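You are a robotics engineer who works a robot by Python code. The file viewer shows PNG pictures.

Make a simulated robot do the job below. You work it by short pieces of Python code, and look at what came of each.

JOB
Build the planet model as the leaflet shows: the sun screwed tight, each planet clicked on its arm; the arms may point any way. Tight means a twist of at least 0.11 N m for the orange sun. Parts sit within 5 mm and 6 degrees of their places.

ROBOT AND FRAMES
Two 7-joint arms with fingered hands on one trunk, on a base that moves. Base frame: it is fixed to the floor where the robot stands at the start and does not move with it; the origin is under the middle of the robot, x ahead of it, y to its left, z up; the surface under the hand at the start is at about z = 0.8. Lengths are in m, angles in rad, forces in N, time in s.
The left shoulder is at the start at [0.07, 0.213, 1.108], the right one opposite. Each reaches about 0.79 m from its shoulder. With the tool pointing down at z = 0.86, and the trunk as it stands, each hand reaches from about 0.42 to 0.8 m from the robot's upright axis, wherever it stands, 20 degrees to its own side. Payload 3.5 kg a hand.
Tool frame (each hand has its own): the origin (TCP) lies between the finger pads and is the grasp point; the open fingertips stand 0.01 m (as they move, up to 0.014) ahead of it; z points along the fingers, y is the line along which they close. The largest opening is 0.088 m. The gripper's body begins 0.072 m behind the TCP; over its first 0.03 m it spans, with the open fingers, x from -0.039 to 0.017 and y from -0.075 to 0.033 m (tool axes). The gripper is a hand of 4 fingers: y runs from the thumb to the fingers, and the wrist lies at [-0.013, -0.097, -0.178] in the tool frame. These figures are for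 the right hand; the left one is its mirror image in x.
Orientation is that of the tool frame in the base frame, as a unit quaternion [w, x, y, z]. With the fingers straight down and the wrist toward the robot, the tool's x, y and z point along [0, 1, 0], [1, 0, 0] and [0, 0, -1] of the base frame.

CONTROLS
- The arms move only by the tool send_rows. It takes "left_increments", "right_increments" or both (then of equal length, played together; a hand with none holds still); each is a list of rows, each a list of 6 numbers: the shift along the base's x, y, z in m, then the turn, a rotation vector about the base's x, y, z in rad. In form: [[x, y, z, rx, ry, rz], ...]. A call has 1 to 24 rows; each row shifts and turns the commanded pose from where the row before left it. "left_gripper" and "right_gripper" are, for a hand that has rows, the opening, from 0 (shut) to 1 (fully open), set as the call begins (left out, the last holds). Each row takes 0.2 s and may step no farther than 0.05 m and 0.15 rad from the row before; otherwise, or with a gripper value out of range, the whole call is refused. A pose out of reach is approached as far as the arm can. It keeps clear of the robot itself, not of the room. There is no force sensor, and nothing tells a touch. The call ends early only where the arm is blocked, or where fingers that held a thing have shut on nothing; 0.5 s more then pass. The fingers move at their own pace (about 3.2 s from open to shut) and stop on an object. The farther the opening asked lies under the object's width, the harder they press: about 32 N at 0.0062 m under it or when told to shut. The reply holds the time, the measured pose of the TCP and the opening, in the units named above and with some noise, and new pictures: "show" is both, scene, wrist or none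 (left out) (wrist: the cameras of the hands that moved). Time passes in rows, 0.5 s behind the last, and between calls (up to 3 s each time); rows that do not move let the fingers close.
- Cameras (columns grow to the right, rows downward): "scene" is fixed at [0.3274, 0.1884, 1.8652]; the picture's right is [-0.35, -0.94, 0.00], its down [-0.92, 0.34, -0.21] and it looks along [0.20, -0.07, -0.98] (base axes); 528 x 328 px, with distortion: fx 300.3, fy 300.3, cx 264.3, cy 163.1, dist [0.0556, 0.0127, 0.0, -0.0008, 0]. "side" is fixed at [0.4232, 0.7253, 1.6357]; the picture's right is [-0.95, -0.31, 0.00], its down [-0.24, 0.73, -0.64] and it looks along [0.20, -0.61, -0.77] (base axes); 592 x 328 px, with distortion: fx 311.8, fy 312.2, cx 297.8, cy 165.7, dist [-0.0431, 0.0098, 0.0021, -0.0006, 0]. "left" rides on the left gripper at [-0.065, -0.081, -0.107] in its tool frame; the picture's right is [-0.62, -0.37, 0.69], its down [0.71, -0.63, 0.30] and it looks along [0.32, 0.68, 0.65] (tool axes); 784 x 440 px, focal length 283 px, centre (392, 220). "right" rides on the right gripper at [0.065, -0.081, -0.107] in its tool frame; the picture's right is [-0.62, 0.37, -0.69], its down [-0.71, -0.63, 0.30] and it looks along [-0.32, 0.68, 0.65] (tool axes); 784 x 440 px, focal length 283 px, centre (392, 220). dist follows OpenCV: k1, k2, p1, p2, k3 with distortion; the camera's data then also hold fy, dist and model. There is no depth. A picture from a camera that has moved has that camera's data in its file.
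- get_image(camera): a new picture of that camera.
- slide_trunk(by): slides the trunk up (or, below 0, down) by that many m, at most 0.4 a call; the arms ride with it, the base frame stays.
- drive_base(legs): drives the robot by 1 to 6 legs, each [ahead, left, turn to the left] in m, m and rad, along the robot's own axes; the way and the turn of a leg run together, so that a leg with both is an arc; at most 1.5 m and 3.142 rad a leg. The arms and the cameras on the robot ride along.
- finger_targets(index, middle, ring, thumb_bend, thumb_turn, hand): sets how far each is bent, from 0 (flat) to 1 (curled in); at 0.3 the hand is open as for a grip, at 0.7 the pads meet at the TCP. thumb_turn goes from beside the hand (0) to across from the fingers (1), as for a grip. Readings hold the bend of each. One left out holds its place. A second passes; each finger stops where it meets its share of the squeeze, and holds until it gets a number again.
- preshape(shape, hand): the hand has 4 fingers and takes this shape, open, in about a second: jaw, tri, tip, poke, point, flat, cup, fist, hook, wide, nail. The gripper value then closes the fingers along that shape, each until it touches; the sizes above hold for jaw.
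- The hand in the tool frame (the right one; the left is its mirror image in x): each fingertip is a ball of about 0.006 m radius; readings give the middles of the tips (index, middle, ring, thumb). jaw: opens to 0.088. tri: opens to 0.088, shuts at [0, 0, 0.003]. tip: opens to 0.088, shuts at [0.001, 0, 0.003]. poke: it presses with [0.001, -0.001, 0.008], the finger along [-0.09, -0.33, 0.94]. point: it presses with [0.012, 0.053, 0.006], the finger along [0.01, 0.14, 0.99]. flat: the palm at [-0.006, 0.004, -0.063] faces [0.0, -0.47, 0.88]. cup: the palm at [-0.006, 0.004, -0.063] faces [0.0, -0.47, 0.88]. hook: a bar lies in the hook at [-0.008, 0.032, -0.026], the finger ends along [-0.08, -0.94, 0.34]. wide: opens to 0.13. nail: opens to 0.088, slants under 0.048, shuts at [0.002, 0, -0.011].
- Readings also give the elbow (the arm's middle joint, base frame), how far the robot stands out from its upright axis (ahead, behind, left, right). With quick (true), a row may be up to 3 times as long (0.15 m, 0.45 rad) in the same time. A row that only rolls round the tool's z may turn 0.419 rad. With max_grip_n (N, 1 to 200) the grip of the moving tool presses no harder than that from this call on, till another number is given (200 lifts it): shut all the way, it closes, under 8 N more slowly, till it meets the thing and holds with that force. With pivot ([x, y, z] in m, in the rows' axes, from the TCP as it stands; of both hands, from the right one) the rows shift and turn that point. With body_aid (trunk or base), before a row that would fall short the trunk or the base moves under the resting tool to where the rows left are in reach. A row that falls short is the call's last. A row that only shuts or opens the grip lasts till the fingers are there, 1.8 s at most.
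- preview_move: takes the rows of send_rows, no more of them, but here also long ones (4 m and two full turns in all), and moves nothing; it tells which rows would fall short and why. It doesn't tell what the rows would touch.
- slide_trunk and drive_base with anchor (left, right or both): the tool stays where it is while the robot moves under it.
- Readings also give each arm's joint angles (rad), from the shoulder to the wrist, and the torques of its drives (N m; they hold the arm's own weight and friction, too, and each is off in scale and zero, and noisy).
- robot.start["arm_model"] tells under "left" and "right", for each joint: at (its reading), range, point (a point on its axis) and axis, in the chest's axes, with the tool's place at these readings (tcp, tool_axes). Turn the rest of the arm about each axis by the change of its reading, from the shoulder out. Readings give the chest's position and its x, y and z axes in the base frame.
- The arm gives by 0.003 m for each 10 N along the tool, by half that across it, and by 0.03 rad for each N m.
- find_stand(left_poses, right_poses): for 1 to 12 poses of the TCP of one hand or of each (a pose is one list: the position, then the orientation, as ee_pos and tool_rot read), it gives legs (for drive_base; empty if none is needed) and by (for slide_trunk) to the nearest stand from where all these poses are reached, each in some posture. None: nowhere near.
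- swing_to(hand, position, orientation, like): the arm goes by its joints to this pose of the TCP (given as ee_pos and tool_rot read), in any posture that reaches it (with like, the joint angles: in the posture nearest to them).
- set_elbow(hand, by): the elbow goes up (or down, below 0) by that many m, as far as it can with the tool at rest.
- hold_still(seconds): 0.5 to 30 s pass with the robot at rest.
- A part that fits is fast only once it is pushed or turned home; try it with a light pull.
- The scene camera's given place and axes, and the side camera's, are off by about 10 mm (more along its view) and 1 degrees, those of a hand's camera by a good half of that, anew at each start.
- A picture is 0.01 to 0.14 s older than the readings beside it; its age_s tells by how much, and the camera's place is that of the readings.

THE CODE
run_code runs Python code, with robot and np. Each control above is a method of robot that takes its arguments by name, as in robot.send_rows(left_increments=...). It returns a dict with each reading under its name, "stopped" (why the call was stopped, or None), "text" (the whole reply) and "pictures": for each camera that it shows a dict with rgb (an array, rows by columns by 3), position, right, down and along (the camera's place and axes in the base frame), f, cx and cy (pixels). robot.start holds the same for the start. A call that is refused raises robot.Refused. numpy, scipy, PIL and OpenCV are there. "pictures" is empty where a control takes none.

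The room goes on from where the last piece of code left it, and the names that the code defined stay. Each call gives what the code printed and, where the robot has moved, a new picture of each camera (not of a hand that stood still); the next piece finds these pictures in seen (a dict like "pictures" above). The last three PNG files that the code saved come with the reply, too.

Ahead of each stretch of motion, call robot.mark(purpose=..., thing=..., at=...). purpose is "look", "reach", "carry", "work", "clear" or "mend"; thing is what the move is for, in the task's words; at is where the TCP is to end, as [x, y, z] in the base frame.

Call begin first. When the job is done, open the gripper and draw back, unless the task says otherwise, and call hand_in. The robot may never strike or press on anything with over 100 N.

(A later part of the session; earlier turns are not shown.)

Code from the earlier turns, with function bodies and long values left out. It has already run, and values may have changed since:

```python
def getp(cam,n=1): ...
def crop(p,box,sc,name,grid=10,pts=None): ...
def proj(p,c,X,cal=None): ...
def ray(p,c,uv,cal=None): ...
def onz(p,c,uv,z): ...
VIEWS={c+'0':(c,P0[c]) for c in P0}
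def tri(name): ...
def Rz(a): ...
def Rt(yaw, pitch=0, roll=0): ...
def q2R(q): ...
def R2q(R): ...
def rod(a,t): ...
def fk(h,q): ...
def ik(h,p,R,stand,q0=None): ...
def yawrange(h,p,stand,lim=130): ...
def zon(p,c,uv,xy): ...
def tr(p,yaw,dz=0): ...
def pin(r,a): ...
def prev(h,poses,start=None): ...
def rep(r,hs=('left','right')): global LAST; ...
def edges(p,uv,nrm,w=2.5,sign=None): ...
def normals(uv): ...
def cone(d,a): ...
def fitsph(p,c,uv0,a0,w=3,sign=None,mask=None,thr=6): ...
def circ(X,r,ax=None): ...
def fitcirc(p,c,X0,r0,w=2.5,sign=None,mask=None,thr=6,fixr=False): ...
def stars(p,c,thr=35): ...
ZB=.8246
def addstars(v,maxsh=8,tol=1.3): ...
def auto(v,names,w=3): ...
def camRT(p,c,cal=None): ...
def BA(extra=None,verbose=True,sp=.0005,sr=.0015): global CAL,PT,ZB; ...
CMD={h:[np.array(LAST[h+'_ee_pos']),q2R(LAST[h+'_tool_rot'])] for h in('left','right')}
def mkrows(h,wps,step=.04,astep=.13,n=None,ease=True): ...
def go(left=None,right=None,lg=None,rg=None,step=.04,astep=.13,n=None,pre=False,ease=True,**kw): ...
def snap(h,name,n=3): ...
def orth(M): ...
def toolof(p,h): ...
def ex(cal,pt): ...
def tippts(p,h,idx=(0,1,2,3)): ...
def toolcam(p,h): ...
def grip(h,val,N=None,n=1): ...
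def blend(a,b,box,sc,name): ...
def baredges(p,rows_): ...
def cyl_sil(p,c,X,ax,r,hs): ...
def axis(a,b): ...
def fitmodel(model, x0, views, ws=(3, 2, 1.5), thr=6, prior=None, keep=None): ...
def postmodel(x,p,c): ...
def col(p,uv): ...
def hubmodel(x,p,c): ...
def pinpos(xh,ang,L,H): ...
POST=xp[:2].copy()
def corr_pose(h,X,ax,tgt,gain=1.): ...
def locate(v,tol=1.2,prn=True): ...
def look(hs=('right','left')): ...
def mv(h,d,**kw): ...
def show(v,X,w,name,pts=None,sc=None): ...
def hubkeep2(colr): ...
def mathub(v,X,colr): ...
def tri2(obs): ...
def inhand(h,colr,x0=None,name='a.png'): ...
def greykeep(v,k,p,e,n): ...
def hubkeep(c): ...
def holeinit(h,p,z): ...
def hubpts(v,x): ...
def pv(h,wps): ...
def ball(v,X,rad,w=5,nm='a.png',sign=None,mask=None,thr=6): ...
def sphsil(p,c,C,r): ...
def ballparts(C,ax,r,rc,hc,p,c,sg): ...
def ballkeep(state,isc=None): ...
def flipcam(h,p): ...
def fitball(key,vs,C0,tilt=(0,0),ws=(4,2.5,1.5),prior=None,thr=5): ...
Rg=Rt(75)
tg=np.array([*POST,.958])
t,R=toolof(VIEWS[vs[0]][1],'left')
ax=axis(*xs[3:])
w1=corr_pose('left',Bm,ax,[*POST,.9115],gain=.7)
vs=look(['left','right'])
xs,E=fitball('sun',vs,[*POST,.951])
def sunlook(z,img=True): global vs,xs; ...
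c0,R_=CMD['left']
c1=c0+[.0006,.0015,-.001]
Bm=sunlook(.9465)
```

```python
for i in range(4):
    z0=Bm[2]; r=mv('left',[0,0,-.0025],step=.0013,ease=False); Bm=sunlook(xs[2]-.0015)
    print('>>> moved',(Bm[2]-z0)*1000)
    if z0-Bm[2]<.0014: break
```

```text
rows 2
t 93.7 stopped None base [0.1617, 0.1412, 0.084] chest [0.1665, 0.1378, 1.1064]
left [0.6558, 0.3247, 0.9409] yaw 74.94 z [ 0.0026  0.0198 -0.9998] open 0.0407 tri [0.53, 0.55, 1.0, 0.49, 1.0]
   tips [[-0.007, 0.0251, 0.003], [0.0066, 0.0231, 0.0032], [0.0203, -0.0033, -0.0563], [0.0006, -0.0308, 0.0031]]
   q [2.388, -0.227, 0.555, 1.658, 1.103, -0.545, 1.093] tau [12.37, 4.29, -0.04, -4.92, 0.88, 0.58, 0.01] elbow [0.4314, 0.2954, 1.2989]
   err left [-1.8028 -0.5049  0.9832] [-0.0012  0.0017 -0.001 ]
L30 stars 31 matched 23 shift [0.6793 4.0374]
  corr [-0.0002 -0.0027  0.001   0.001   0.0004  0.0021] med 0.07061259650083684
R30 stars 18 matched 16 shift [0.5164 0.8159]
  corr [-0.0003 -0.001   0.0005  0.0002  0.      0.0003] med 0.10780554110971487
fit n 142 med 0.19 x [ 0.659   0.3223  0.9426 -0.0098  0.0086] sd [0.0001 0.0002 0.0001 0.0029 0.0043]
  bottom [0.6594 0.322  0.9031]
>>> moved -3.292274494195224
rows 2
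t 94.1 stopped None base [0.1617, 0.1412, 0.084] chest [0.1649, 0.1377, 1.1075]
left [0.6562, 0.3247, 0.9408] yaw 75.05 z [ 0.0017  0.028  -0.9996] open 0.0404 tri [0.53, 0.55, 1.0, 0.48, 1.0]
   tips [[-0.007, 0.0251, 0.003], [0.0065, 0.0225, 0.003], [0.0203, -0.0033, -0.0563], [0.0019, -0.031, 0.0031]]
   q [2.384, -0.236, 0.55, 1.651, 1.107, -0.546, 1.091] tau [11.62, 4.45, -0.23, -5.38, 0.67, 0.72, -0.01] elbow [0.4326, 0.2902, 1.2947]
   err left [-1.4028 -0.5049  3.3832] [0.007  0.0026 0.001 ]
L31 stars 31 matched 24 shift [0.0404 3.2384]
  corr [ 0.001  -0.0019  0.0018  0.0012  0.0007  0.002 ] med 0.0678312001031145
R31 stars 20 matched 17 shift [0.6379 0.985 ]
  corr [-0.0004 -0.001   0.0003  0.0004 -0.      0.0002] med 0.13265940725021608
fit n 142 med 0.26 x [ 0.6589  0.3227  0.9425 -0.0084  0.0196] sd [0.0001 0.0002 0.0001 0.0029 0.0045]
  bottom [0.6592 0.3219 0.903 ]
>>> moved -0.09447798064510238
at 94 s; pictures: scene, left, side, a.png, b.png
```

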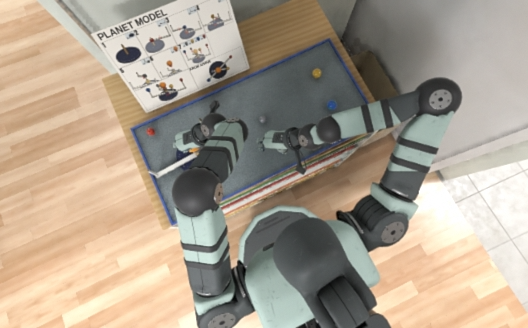

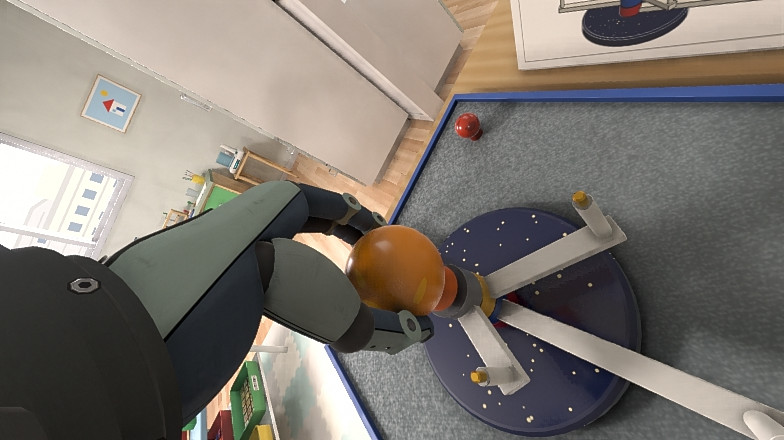

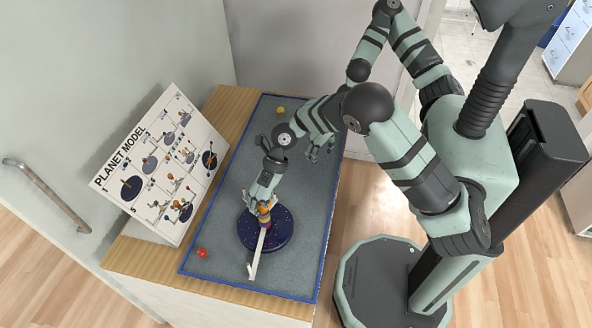

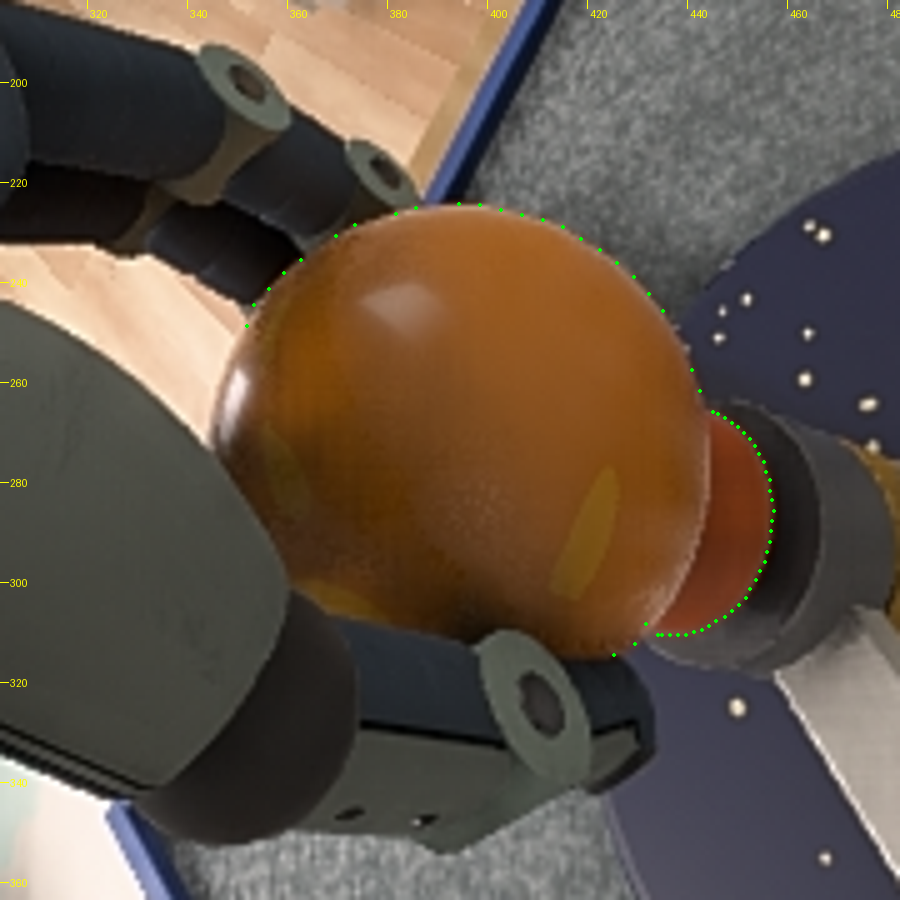

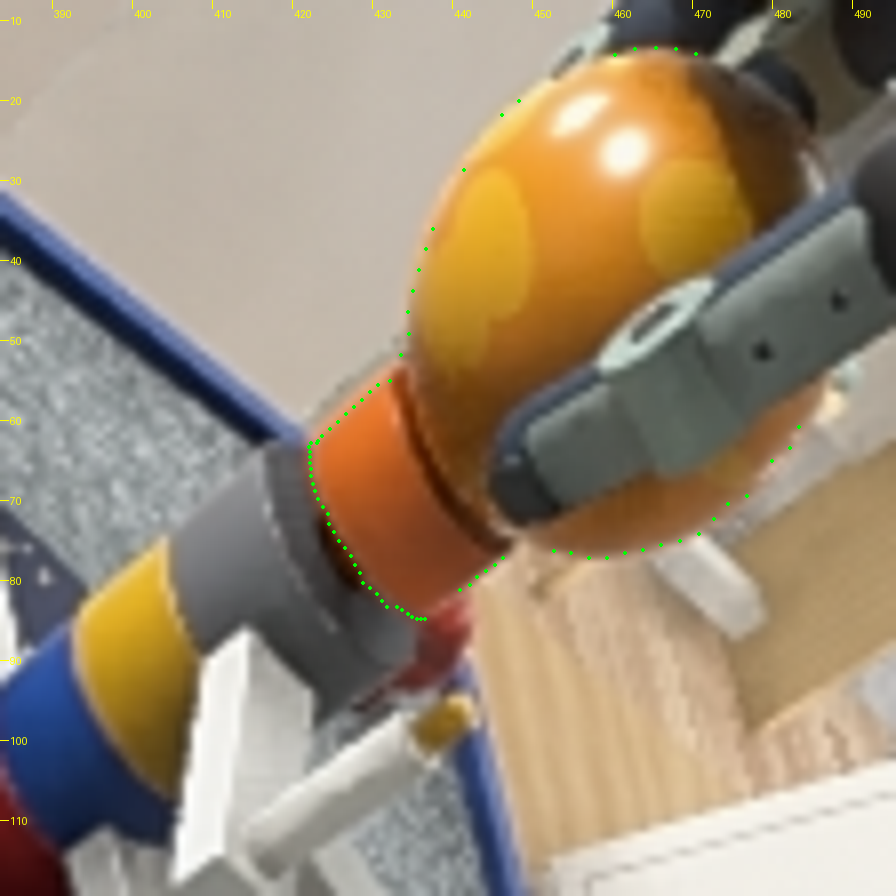

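```python
robot.mark(purpose='work',thing='sun',at=[0.659,0.322,0.935])
def turn(h,deg,d,astep=.14,**kw):
    c0,R_=CMD[h]; k=max(1,int(np.ceil(abs(deg)/30)))
    return go(**{h:[(c0+np.array(d)*(i+1)/k,Rz(deg*(i+1)/k)@R_) for i in range(k)]},astep=astep,**kw)
def basepose(v):
    # shift and turn of the star pattern in a resting camera, against view REFV
    c,p=VIEWS[v]; a=p['stars']; b=VIEWS[REFV][1]['stars']; ns=[n for n in a if n in b]; p0=VIEWS[REFV][1]
    A=np.array([onz(p0,c,a[n],ZB)[:2]-POST for n in ns]);B=np.array([onz(p0,c,b[n],ZB)[:2]-POST for n in ns])
    za=A@[1,1j];zb=B@[1,1j]; ang=np.angle(((za-za.mean())*np.conj(zb-zb.mean())).sum()); sh=za.mean()-zb.mean()*np.exp(1j*ang)
    print('base shift mm',np.round(sh*1000,1),'turn deg',round(np.degrees(ang),2),len(ns))
REFV='R29'
r=turn('left',-60,[.0018,-.0007,0])
Bm=sunlook(xs[2]-.0005); basepose(vs[1])
```

```text
rows 10
t 96.4 stopped None base [0.1618, 0.1413, 0.084] chest [0.1655, 0.14, 1.1068]
left [0.6589, 0.3234, 0.9393] yaw 14.86 z [ 0.0289  0.008  -0.9996] open 0.04 tri [0.53, 0.55, 1.0, 0.51, 1.0]
   tips [[-0.007, 0.0251, 0.003], [0.0077, 0.0234, 0.0027], [0.0203, -0.0033, -0.0563], [-0.0008, -0.0302, 0.0016]]
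   q [2.562, 0.098, 0.471, 2.089, 0.59, 0.126, 0.291] tau [9.85, 1.09, 2.55, -3.26, -0.53, 0.14, -0.02] elbow [0.3961, 0.3874, 1.3415]
   err left [-0.5028 -1.1049  1.8832] [ 0.0013 -0.0085 -0.0024]
L32 stars 32 matched 27 shift [2.2662 0.0985]
  corr [-0.0014 -0.0001  0.0006 -0.0004 -0.0008 -0.0003] med 0.06555482081796526
R32 stars 19 matched 17 shift [-0.5613  0.9132]
  corr [ 0.0008 -0.0008  0.0001  0.0003  0.0003  0.0008] med 0.1142615797888098
fit n 134 med 0.29 x [0.6592 0.3232 0.9421 0.0038 0.0298] sd [0.0002 0.0002 0.0001 0.0056 0.0049]
  bottom [0.6591 0.322  0.9026]
base shift mm (0.2-0.9j) turn deg -0.02 16
at 96 s; pictures: scene, left, side, a.png, b.png
```

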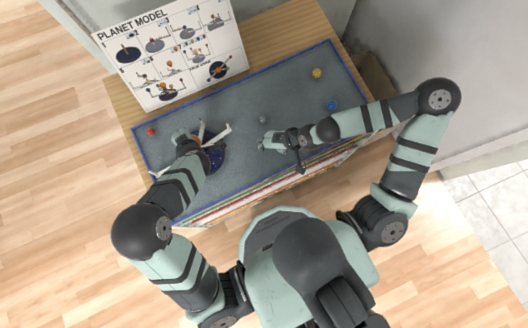

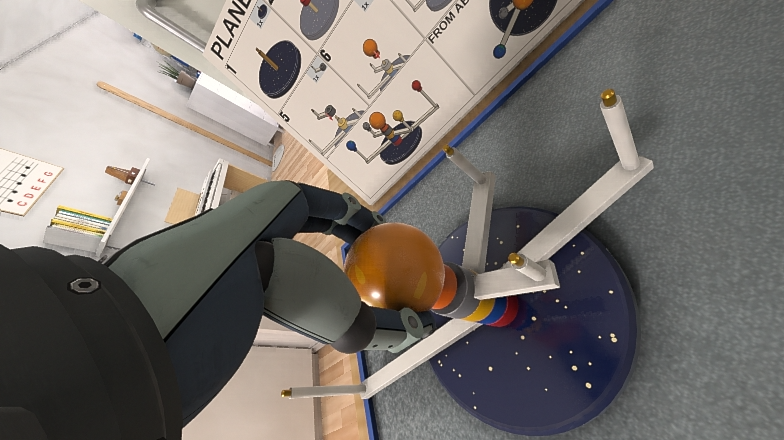

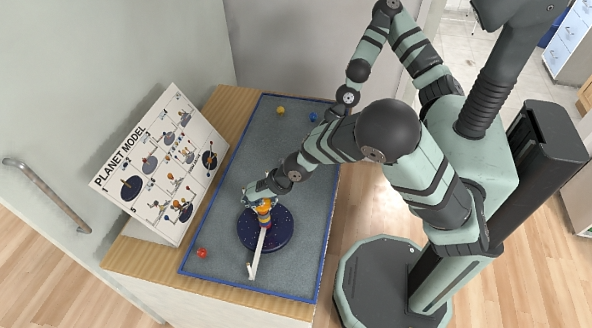

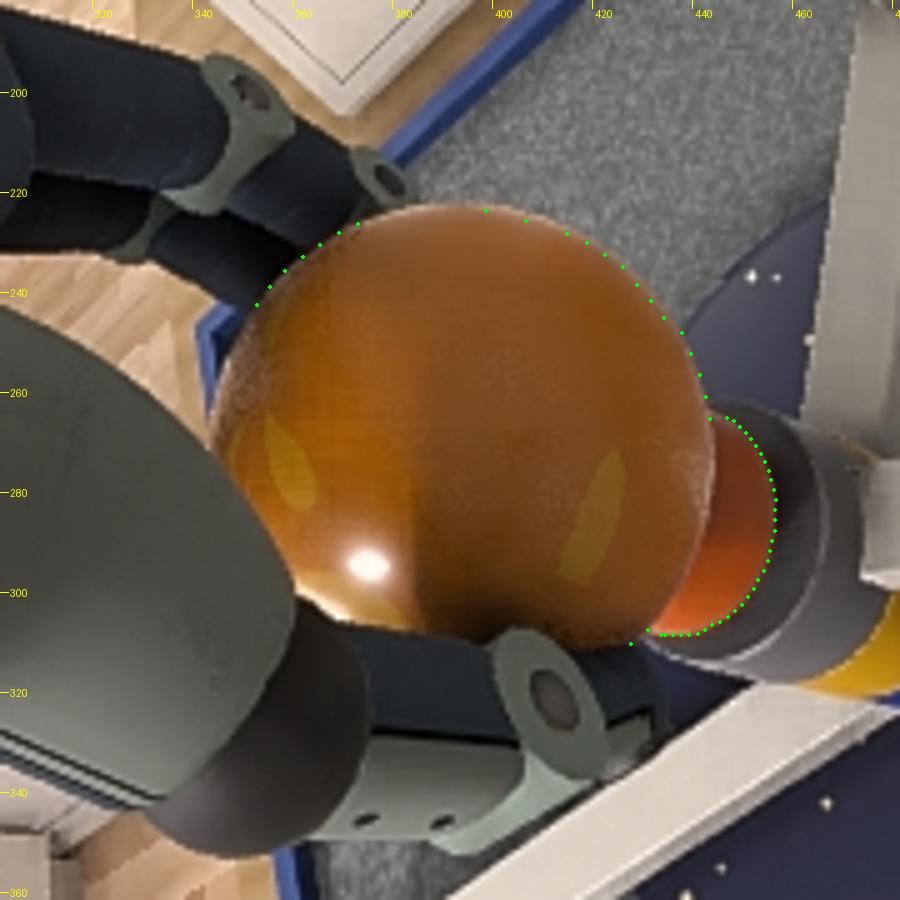

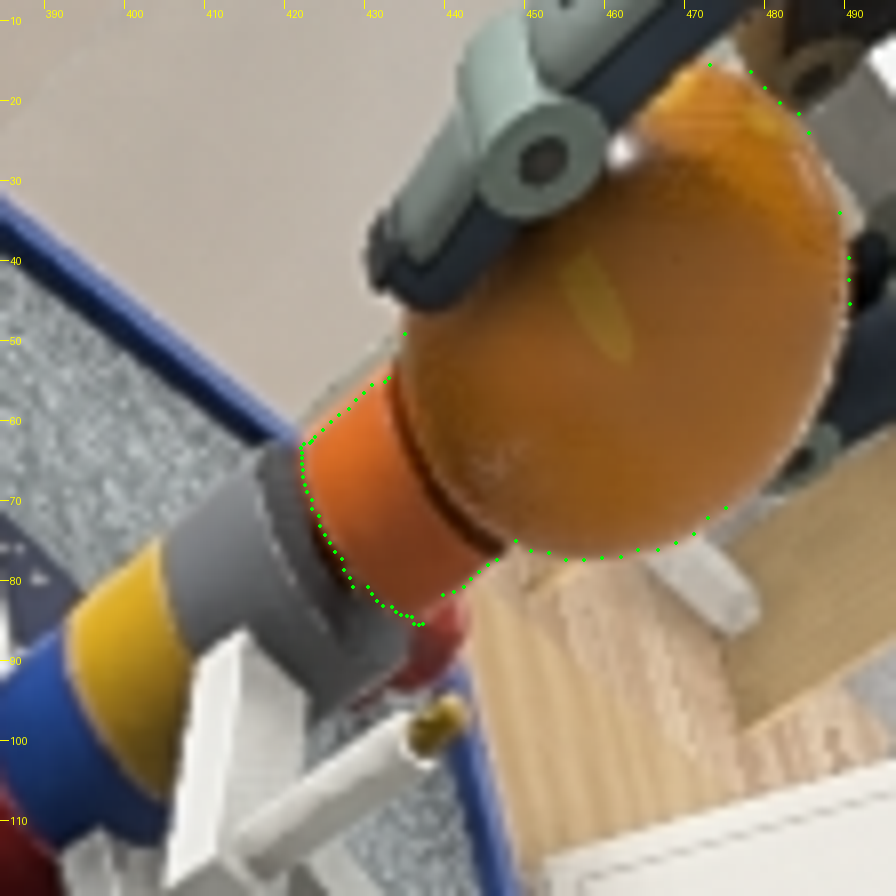

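```python
r=turn('left',-90,[0,-.0022,-.0005])
Bm=sunlook(xs[2]-.0006); basepose(vs[1])
crop(VIEWS[vs[0]][1],(310,180,490,360),5,'c.png')
if Bm[2]>.8995:
    r=turn('left',-90,[-.0015,0,-.0006])
    Bm=sunlook(xs[2]-.0006); basepose(vs[1])
```

```text
rows 14
t 99.5 stopped None base [0.1617, 0.1412, 0.084] chest [0.1675, 0.1395, 1.1068]
left [0.6602, 0.3194, 0.9396] yaw -75.19 z [ 0.0152 -0.0242 -0.9996] open 0.0394 tri [0.52, 0.54, 1.0, 0.5, 1.0]
   tips [[-0.006, 0.0268, 0.0033], [0.0079, 0.0241, 0.0038], [0.0203, -0.0033, -0.0563], [0.001, -0.029, 0.0033]]
   q [2.382, 0.431, 0.272, 1.7, -0.222, -0.649, -1.372] tau [11.58, -0.95, 1.8, -3.24, -0.1, -1.08, -0.03] elbow [0.4123, 0.4902, 1.287]
   err left [ 0.7972 -2.9049  2.6832] [-0.0038 -0.0085 -0.0031]
L33 stars 41 matched 38 shift [-1.5701 -3.4506]
  corr [ 0.0004  0.0019 -0.0015 -0.0005 -0.     -0.0001] med 0.05852767417829341
R33 stars 19 matched 17 shift [-0.4208  0.5646]
  corr [ 0.0008 -0.0008  0.0003  0.0001  0.0003  0.0009] med 0.12391478085626773
fit n 144 med 0.3 x [ 0.6592  0.3221  0.9419  0.0084 -0.0059] sd [0.0001 0.0001 0.0001 0.004  0.0038]
  bottom [0.6589 0.3223 0.9024]
base shift mm (-0.1-0.5j) turn deg -0.12 16
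rows 14
t 102.6 stopped None base [0.1617, 0.1412, 0.084] chest [0.1653, 0.1373, 1.1076]
left [0.6565, 0.3167, 0.9372] yaw -165.30 z [-0.0222 -0.0157 -0.9996] open 0.0395 tri [0.52, 0.54, 1.0, 0.49, 1.0]
   tips [[-0.0058, 0.0255, 0.0034], [0.007, 0.0235, 0.0028], [0.0203, -0.0033, -0.0563], [0.0002, -0.03, 0.0029]]
   q [1.988, 0.096, 0.323, 0.934, -0.653, -1.77, -2.133] tau [15.59, 2.98, -1.17, -6.52, 0.11, -0.85, 0.01] elbow [0.4919, 0.3994, 1.1998]
   err left [-1.4028 -5.6049  0.8832] [-0.009   0.0018 -0.0051]
L34 stars 33 matched 25 shift [-7.059   0.2856]
  corr [ 0.0032 -0.0009 -0.0029  0.0002  0.0004  0.0002] med 0.09922255784019285
R34 stars 19 matched 16 shift [0.6157 0.6724]
  corr [-0.0004 -0.0005  0.0006  0.0001 -0.0001  0.0004] med 0.11767242352824779
fit n 125 med 0.16 x [ 0.6588  0.3219  0.9415 -0.0068 -0.0074] sd [0.0001 0.0001 0.0001 0.0034 0.0035]
  bottom [0.659  0.3222 0.902 ]
base shift mm (0.1+0.5j) turn deg 0.14 14
at 103 s; pictures: scene, left, side, c.png, a.png, b.png
```

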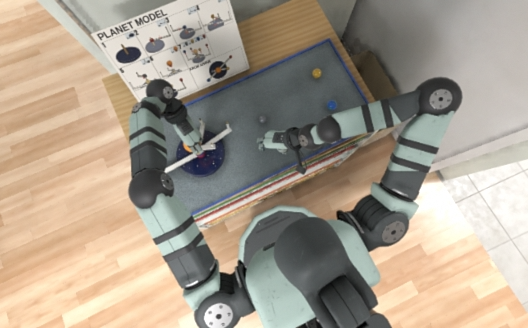

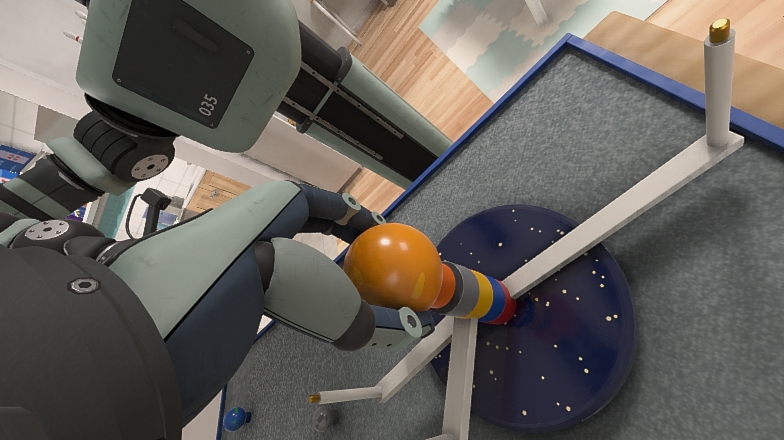

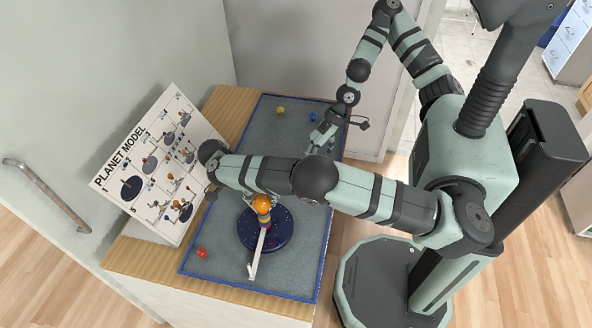

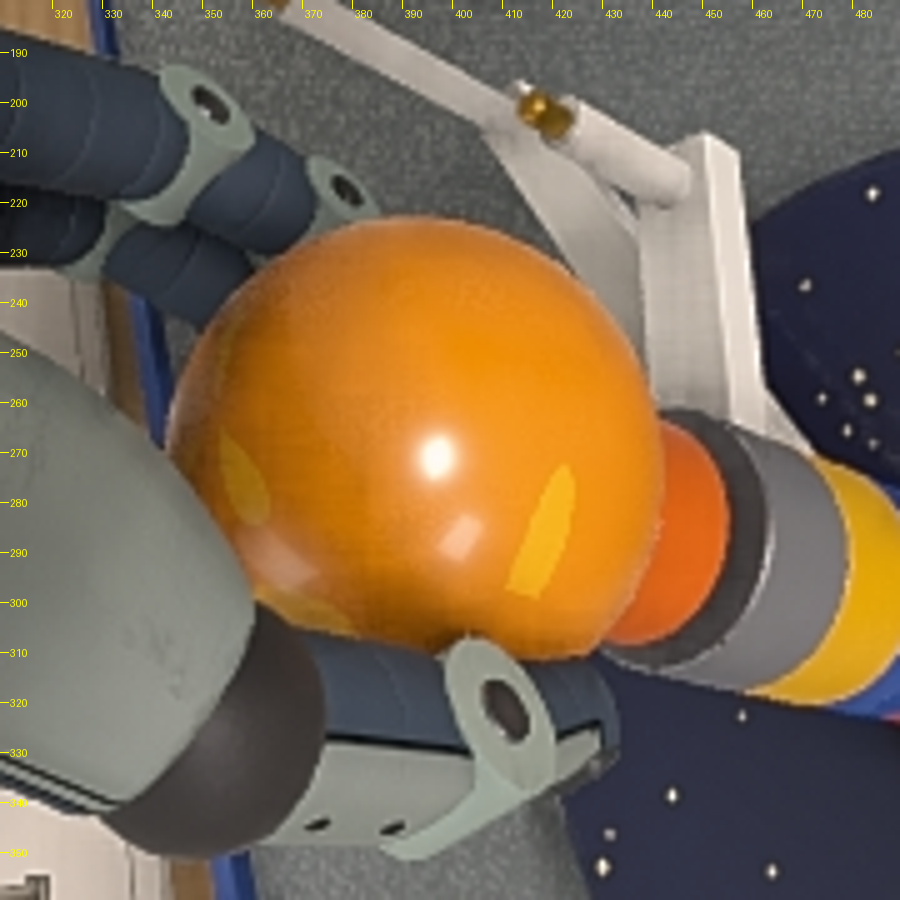

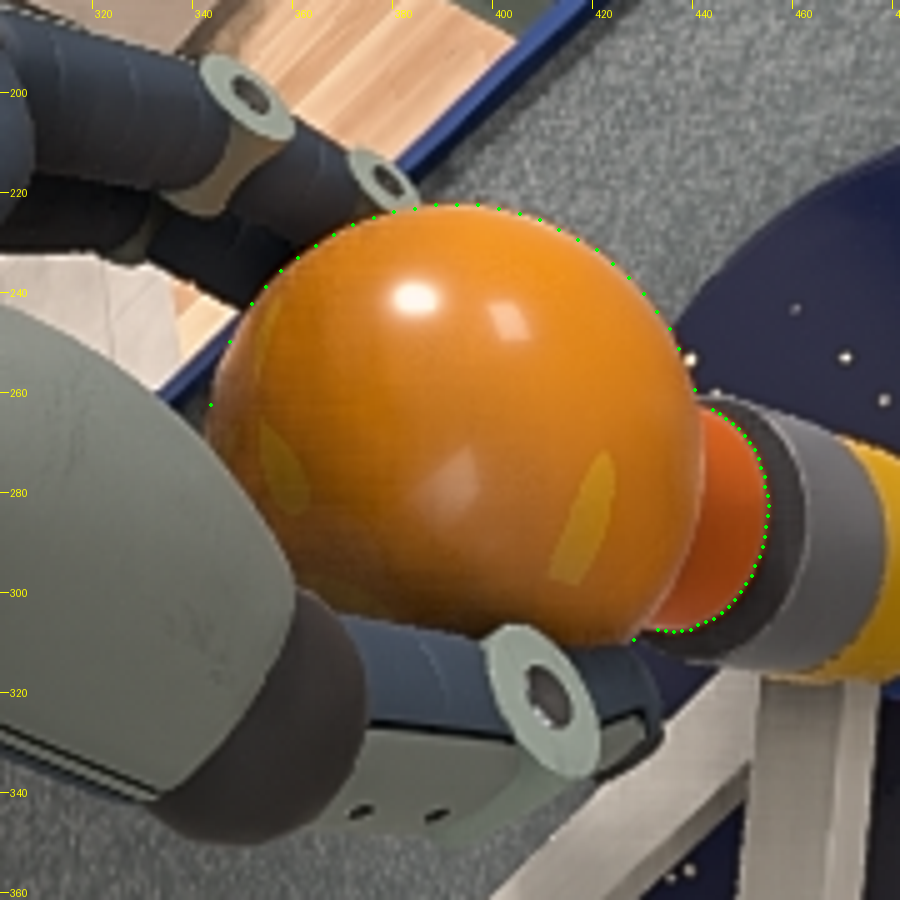

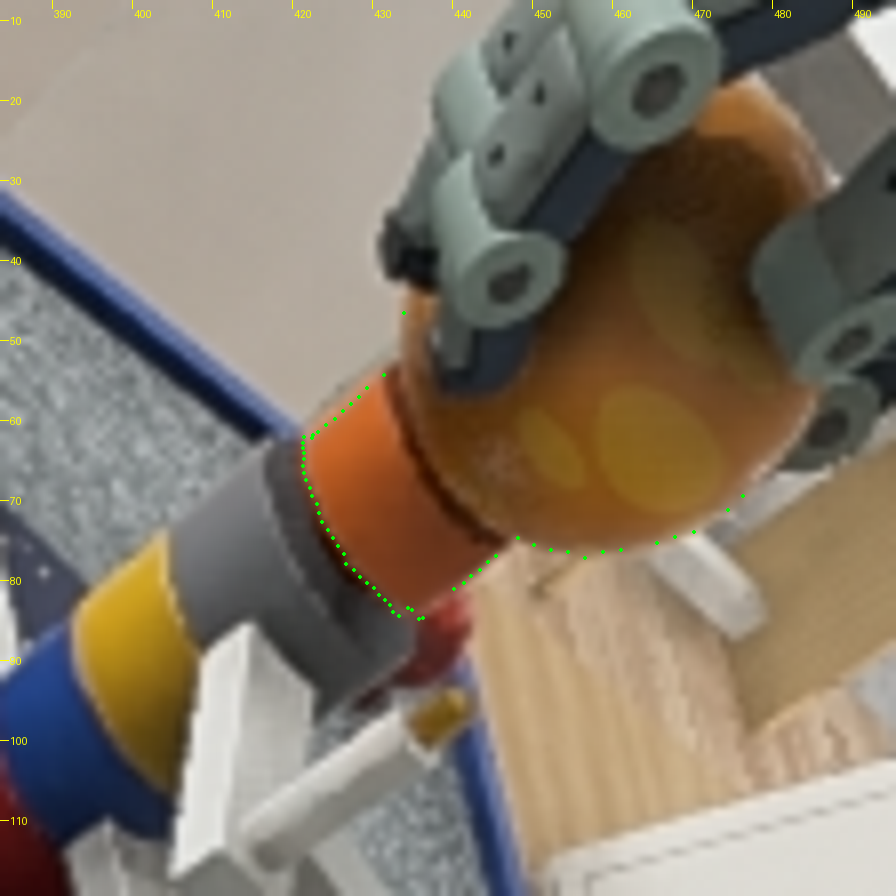

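```python
def sunintool(img=None):
    flipcam('left',snap('left','tmp',2))
    x,E=fitball('sun',['tq'],[0,0,.001],ws=(6,4,2.5,1.5),prior=lambda x:x[3:]/.002)
    if img: show('tq',x[:3],90,img,E['tq'])
    X=x[:3]*[1,-1,-1]; R_=CMD['left'][1]; print('>>> sun in tool',X,'cmd to centre',CMD['left'][0]+R_@X); return X
r=grip('left',.068/.088)
r=go(left=[([.6585,.323,.9395],Rt(y)) for y in (-150,-120,-90,-45)],astep=.145,ease=False)
X=sunintool('a.png')
r=go(left=[([.658,.3245,.9395],Rt(y)) for y in (0,40,75)],astep=.145,ease=False)
X=sunintool('b.png')
```

```text
t 104.7 stopped None base [0.1617, 0.1413, 0.084] chest [0.1659, 0.1397, 1.1075]
left [0.6577, 0.3203, 0.9381] yaw -165.05 z [-0.0205 -0.007  -0.9998] open 0.0709 tri [0.39, 0.39, 0.95, 0.37, 0.99]
   tips [[-0.0077, 0.0407, 0.004], [0.0071, 0.0401, 0.0033], [0.0209, -0.005, -0.0459], [0.0009, -0.0409, 0.0025]]
   q [1.991, 0.094, 0.314, 0.934, -0.653, -1.77, -2.129] tau [15.52, 0.67, 1.51, -4.9, -0.18, -0.26, -0.05] elbow [0.4919, 0.3994, 1.1998]
rows 15
t 108.6 stopped None base [0.1617, 0.1412, 0.084] chest [0.1659, 0.1387, 1.1078]
left [0.658, 0.3217, 0.941] yaw -45.23 z [-0.0045  0.0003 -1.    ] open 0.0709 tri [0.39, 0.39, 0.95, 0.37, 0.99]
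   tips [[-0.0077, 0.0407, 0.004], [0.0071, 0.0401, 0.0033], [0.0209, -0.005, -0.0459], [0.0009, -0.0409, 0.0025]]
   q [2.506, 0.426, 0.284, 1.927, -0.023, -0.25, -0.979] tau [10.69, -2.1, 3.29, -4.15, -0.65, 0.29, -0.09] elbow [0.3891, 0.4875, 1.3126]
   err left [-0.5 -1.3  1.5] [ 0.0003  0.0045 -0.004 ]
fit n 65 med 0.1 x [ 0.0003 -0.0019  0.0007  0.0001 -0.0001] sd [0.0001 0.0002 0.0003 0.0008 0.0008]
  bottom [ 0.0003 -0.0019 -0.0388]
>>> sun in tool [ 0.0003  0.0019 -0.0007] cmd to centre [0.66   0.3219 0.9402]
rows 15
t 112.6 stopped None base [0.1617, 0.1412, 0.084] chest [0.1656, 0.1366, 1.1089]
left [0.6571, 0.3225, 0.9405] yaw 74.71 z [-0.002   0.0003 -1.    ] open 0.0709 tri [0.39, 0.39, 0.95, 0.37, 0.99]
   tips [[-0.0077, 0.0407, 0.004], [0.0071, 0.0401, 0.0033], [0.0209, -0.005, -0.0459], [0.0009, -0.0409, 0.0025]]
   q [2.403, -0.23, 0.532, 1.66, 1.054, -0.56, 1.096] tau [11.41, 4.72, 0.05, -4.28, 0.78, 0.31, -0.08] elbow [0.43, 0.291, 1.3031]
   err left [-0.9 -2.   1. ] [ 0.0003  0.002  -0.005 ]
fit n 61 med 0.2 x [ 0.0008  0.0009  0.0001  0.0007 -0.    ] sd [0.0001 0.0002 0.0004 0.0017 0.0008]
  bottom [ 0.0008  0.0009 -0.0394]
>>> sun in tool [ 0.0008 -0.0009 -0.0001] cmd to centre [0.657  0.3238 0.9396]
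at 113 s; pictures: scene, left, side, a.png, b.png
```

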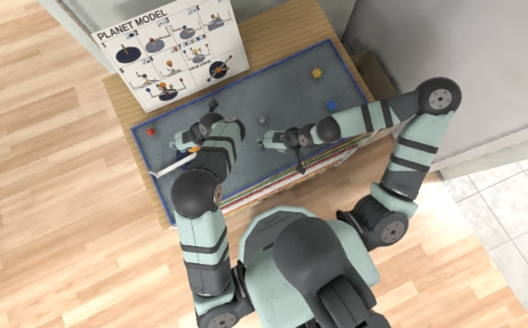

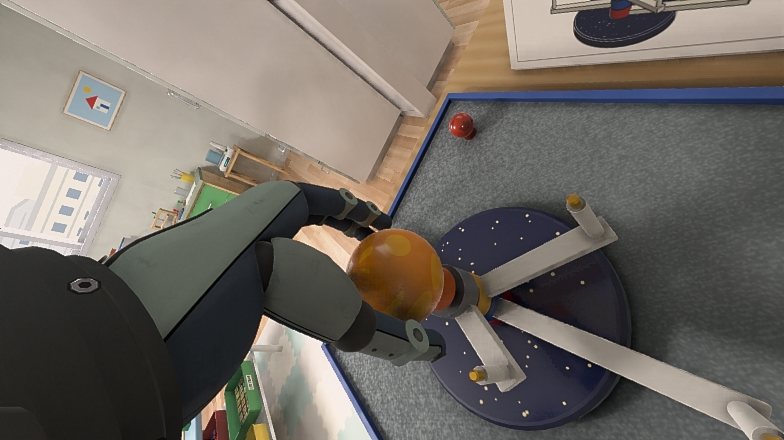

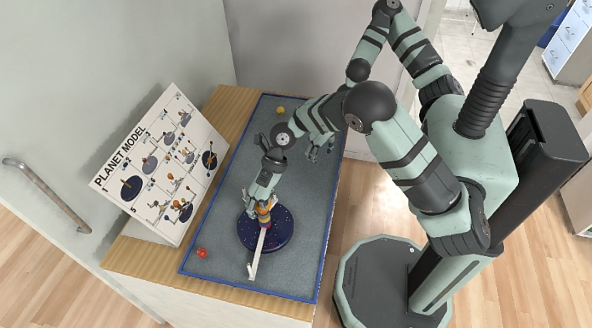

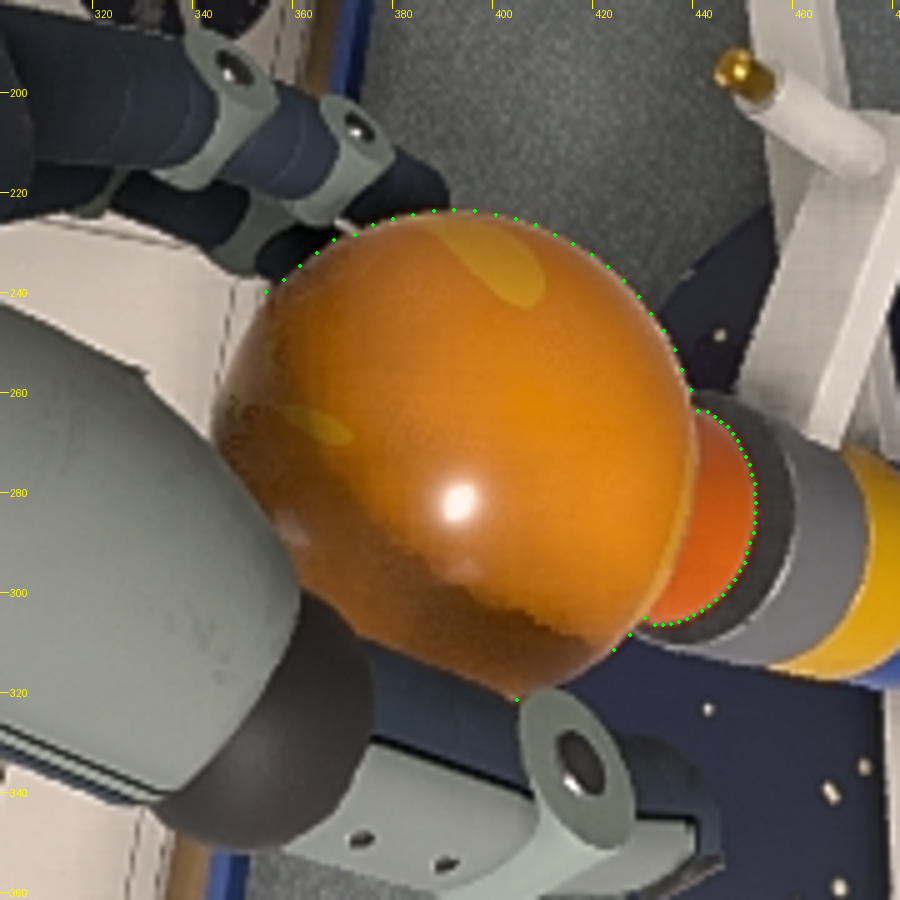

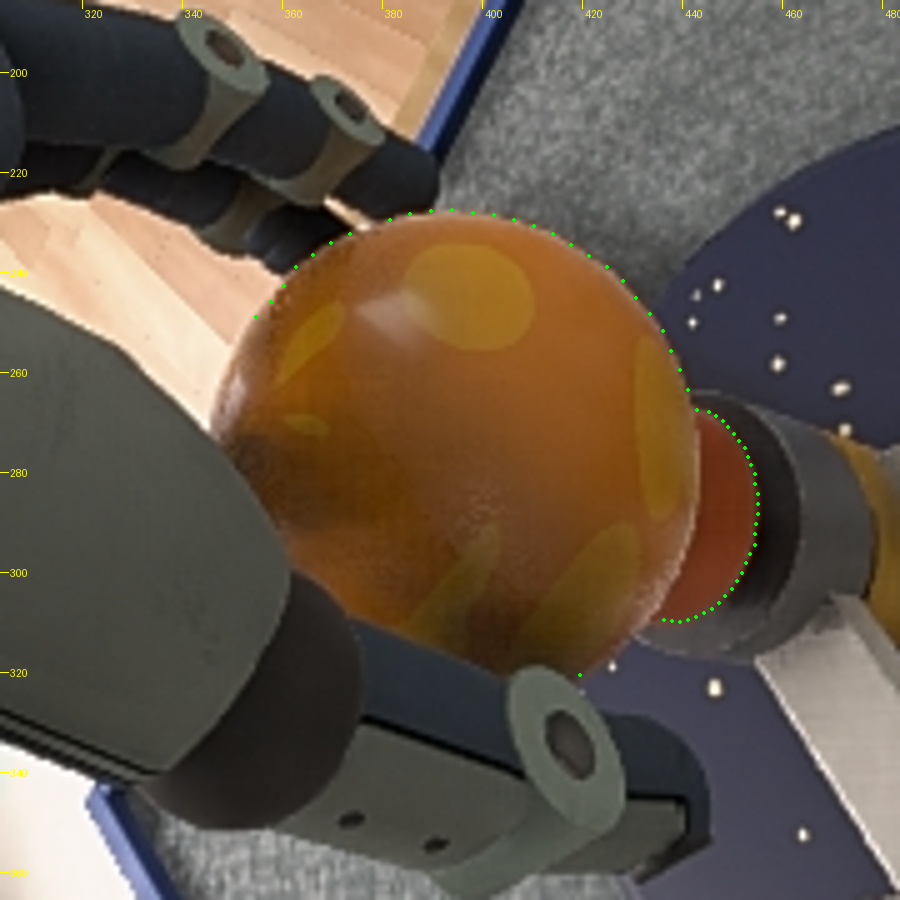

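```python
def scr(y,z): a=np.radians(y+45); return (np.array([.6578+.0026*np.cos(a),.3214+.0026*np.sin(a),z]),Rt(y))
TOT=[240]
def zc(): return .9408-1.5e-3*TOT[0]/360
def screw(y0,y1,**kw):
    k=int(np.ceil((y0-y1)/15)); t0=TOT[0]; w=[]
    for y in np.linspace(y0,y1,k+1)[1:]:
        TOT[0]=t0+y0-y; w.append(scr(y,zc()))
    return go(left=w,astep=kw.pop('astep',.145),ease=False,**kw)
def back(y0,y1):
    for a,b in ([(y0,(y0+y1)/2),((y0+y1)/2,y1)] if y1-y0>195 else [(y0,y1)]):
        r=go(left=[scr(y,zc()) for y in np.linspace(a,b,9)[1:]],astep=.145,ease=False)
import io,contextlib
def quiet(f,*a,**k):
    s=io.StringIO()
    with contextlib.redirect_stdout(s): o=f(*a,**k)
    tx=s.getvalue()
    if 'fall short' in tx or LAST['stopped']: print(tx)
    return o
def status(tag):
    Bm=quiet(sunlook,zc()+.0017); print(tag,'TOT',round(TOT[0]),'collar',Bm,'tau',LAST['left_joint torques'],'err',(np.array(LAST['left_ee_pos'])-CMD['left'][0])*1000,'open',LAST['left_opening'],end=' '); basepose(vs[1]); return Bm
r=quiet(go,left=[scr(75,zc())],lg=0,max_grip_n=8); r=quiet(grip,'left',0,8); status('grip')
quiet(screw,75,-45); status('mid')
quiet(screw,-45,-165); status('end')
```

```text
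grip TOT 240 collar [0.6591 0.322  0.9021] tau [11.6, 3.74, 1.2, -4.83, 0.43, 0.1, -0.09] err [-0.9    -0.5517  1.6   ] open 0.0416 base shift mm (-0.1-0.3j) turn deg -0.12 16
mid TOT 360 collar [0.6589 0.3222 0.9018] tau [11.42, -1.17, 3.01, -3.85, -0.76, -0.19, -0.06] err [-0.2 -1.9  0.6] open 0.0414 base shift mm (-0.3-0.3j) turn deg -0.14 16
end TOT 480 collar [0.6591 0.3222 0.9013] tau [17.78, 0.69, 2.0, -6.65, -0.31, -0.25, -0.12] err [-1.4    -2.0483  1.9   ] open 0.0413 base shift mm (-0.1-0.4j) turn deg -0.15 15
at 122 s; pictures: scene, left, side, a.png, b.png
```

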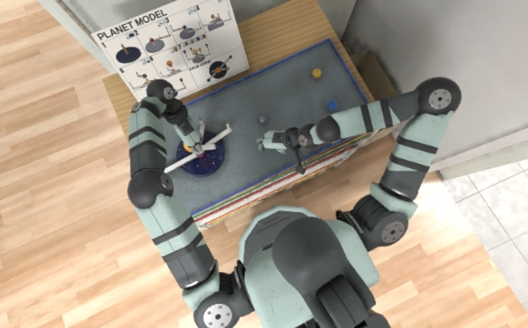

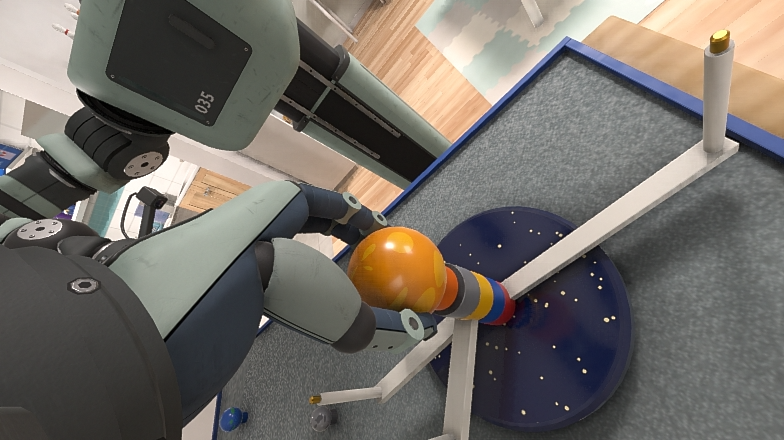

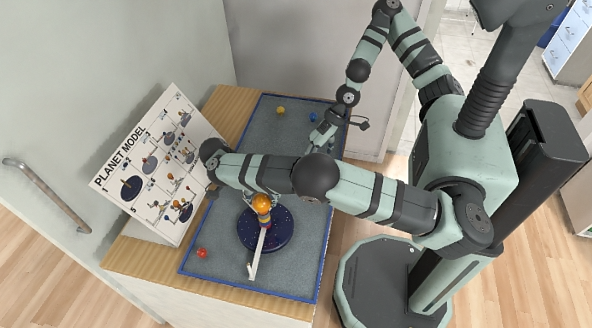

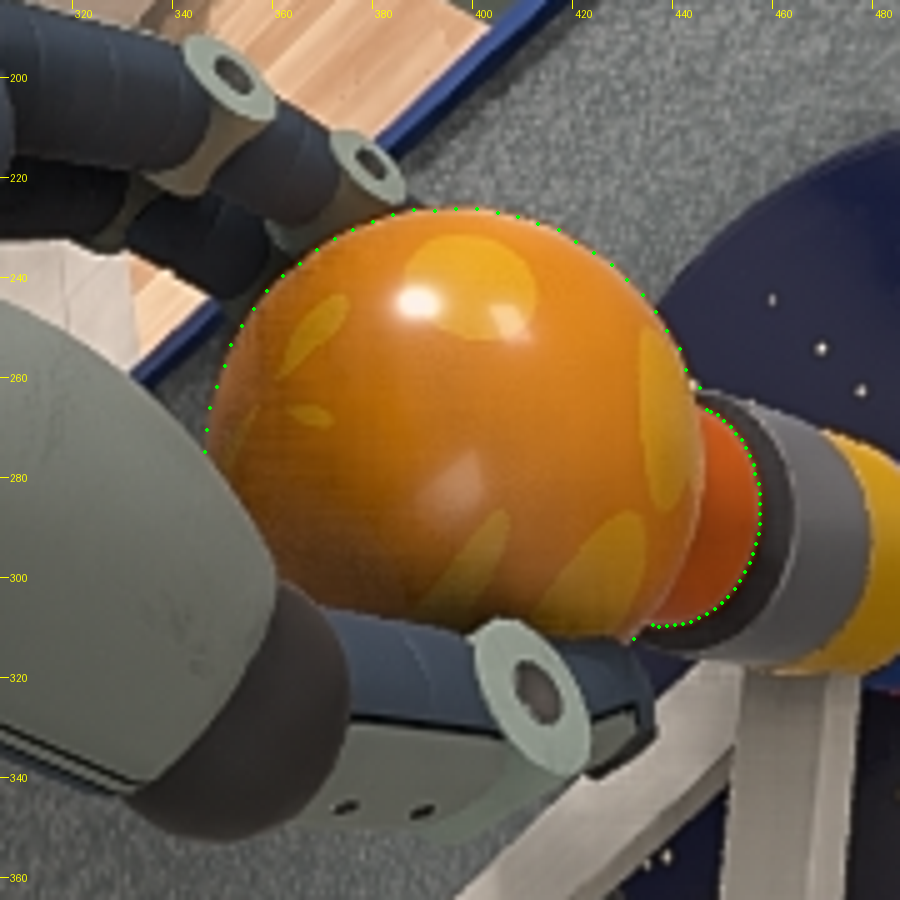

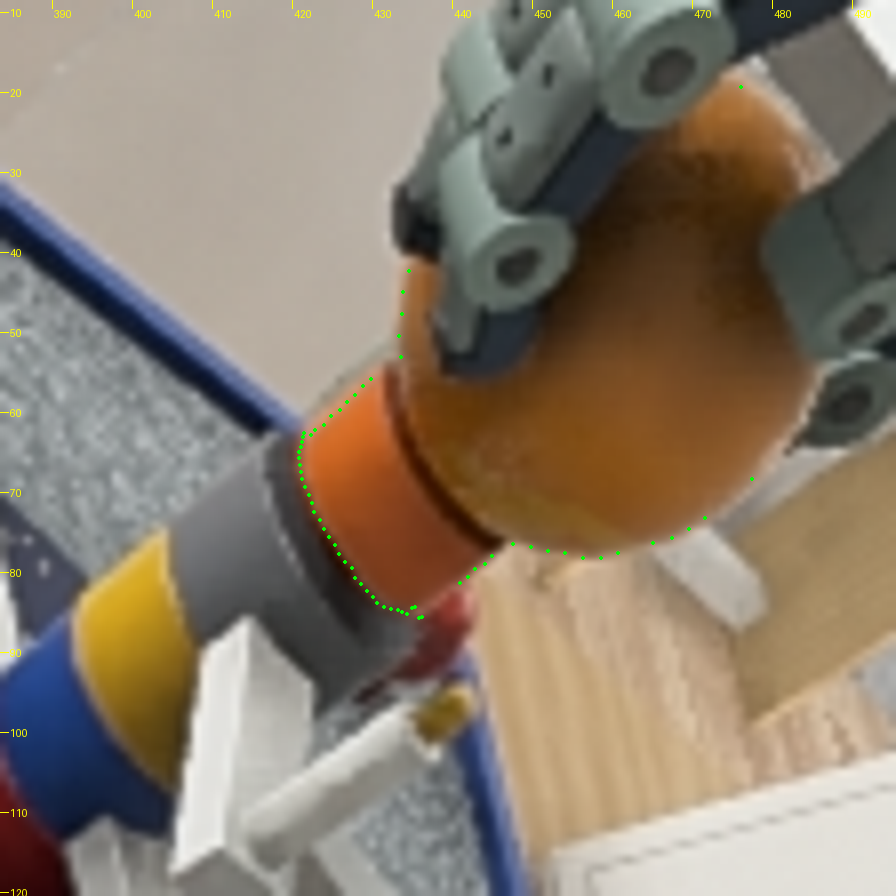

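```python
def zc(): return .9405-1.25e-3*TOT[0]/360
LAT=np.radians(np.arange(-15,70,2.));LON=np.radians(np.arange(0,360,1.))
def sunmap(v,C):
    c,p=VIEWS[v]; N=np.stack([np.outer(np.cos(LAT),np.cos(LON)),np.outer(np.cos(LAT),np.sin(LON)),np.outer(np.sin(LAT),1+0*LON)],-1)
    X=C+.027*N; t=camRT(p,c)[1]; V=t-X; V/=np.linalg.norm(V,axis=2)[...,None]
    K=col(p,proj(p,c,X.reshape(-1,3))).reshape(*N.shape); ok=((V*N).sum(2)>.35)&(K[...,0]>2.6*K[...,2])&(K[...,0]>70)&(K[...,0]<252)
    hh=(K[...,1]-K[...,2])/np.maximum(K[...,0]-K[...,2],1); hh=np.clip(hh-np.median(hh[ok]),0,.15)
    return hh,ok
def sunturn(m0,m1,guess,rng=60):
    sc=[];ss=np.arange(int(guess)-rng,int(guess)+rng+1)
    for s in ss:
        a=np.roll(m0[0],s,1);ok=np.roll(m0[1],s,1)&m1[1]
        sc.append(np.corrcoef(a[ok],m1[0][ok])[0,1] if ok.sum()>800 else -1)
    i=int(np.argmax(sc)); 
    dlt=.5*(sc[i-1]-sc[i+1])/(sc[i-1]-2*sc[i]+sc[i+1]) if 0<i<len(ss)-1 else 0
    return ss[i]+dlt,sc[i]
print(sunturn(sunmap('L35',np.array([*POST,.9416])),sunmap('L37',np.array([*POST,.9408])),-240))
def baseturn(v):
    c,p=VIEWS[v]; a=p.get('stars',{}); b=VIEWS[REFV][1]['stars']; ns=[n for n in a if n in b]; p0=VIEWS[REFV][1]
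    if len(ns)<9: return 99
    A=np.array([onz(p0,c,a[n],ZB)[:2]-POST for n in ns]);B=np.array([onz(p0,c,b[n],ZB)[:2]-POST for n in ns])
    za=A@[1,1j];zb=B@[1,1j]; return np.degrees(np.angle(((za-za.mean())*np.conj(zb-zb.mean())).sum()))
YAW=[-165]
def stroke(ys=(75,-5,-85,-165),N=8):
    global M0
    quiet(grip,'left',.066/.088); quiet(back,YAW[0],ys[0]); YAW[0]=ys[0]; quiet(grip,'left',0,N); status('grip'); M0=sunmap(vs[0],np.r_[POST,xs[2]])
    for a,b in zip(ys[:-1],ys[1:]):
        if quiet(screw,a,b) is None: return False
        YAW[0]=b; status('y%d'%b); s,q_=sunturn(M0,sunmap(vs[0],np.r_[POST,xs[2]]),b-ys[0]+20); print('    slip',round(s-(b-ys[0]),1),'corr',round(q_,2))
        if abs(s-(b-ys[0]))>5 or q_<.6 or abs(baseturn(vs[1]))>1 or LAST['stopped']: return False
    return True
for i in range(2):
    if not stroke(): print('STOP');break
```

```text
(np.float64(-238.45409878051333), np.float64(0.9410293095475846))
grip TOT 480 collar [0.6593 0.322  0.9013] tau [11.84, 3.87, 0.16, -4.57, 0.95, 0.23, -0.09] err [ 1.3    -1.1517  3.4667] open 0.0439 base shift mm (-0.1+0.2j) turn deg -0.0 15
y-5 TOT 560 collar [0.6591 0.3221 0.9005] tau [12.29, 1.08, 1.97, -4.45, 0.28, 0.65, -0.08] err [-0.8917 -1.3712  1.8444] open 0.0435 base shift mm (-0.1-0.2j) turn deg -0.13 16
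    slip 0.9 corr 0.87
y-85 TOT 640 collar [0.6589 0.3223 0.9006] tau [15.4, -0.85, 3.17, -5.96, -0.9, 0.03, -0.12] err [-0.4917 -0.9288  2.3222] open 0.0438 base shift mm (-0.3+0.4j) turn deg -0.12 16
    slip -2.0 corr 0.8
y-165 TOT 720 collar [0.659  0.3222 0.9004] tau [18.35, 1.52, 2.38, -6.15, -0.22, -0.72, 0.0] err [-0.2    -1.9483  2.9   ] open 0.0438 base shift mm (-0.1-0.3j) turn deg -0.14 16
    slip 0.6 corr 0.89
grip TOT 720 collar [0.6592 0.3221 0.9004] tau [13.27, 5.13, -0.26, -5.3, 1.09, 0.71, 0.04] err [-1.1    -2.3517  4.1   ] open 0.0432 base shift mm (-0.1+0.2j) turn deg -0.02 15
y-5 TOT 800 collar [0.659  0.3222 0.9   ] tau [12.87, -0.02, 3.86, -4.83, -0.77, 0.77, 0.05] err [-1.0917 -1.0712  3.4778] open 0.043 base shift mm (-0.1-0.5j) turn deg -0.1 16
    slip -0.1 corr 0.89
y-85 TOT 880 collar [0.6588 0.3223 0.9   ] tau [14.72, -1.58, 4.24, -4.45, -1.41, -0.58, 0.02] err [ 0.5083 -1.4288  2.9556] open 0.0435 base shift mm (-0.2-0.4j) turn deg -0.23 16
    slip 0.8 corr 0.71
y-165 TOT 960 collar [0.6592 0.3222 0.8996] tau [17.84, 0.8, 1.66, -5.65, -0.32, -1.24, 0.02] err [-0.2    -2.0483  4.1333] open 0.0426 base shift mm (-0.3+0.1j) turn deg -0.43 16
    slip 0.7 corr 0.8
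at 160 s; pictures: scene, side, a.png, b.png
```

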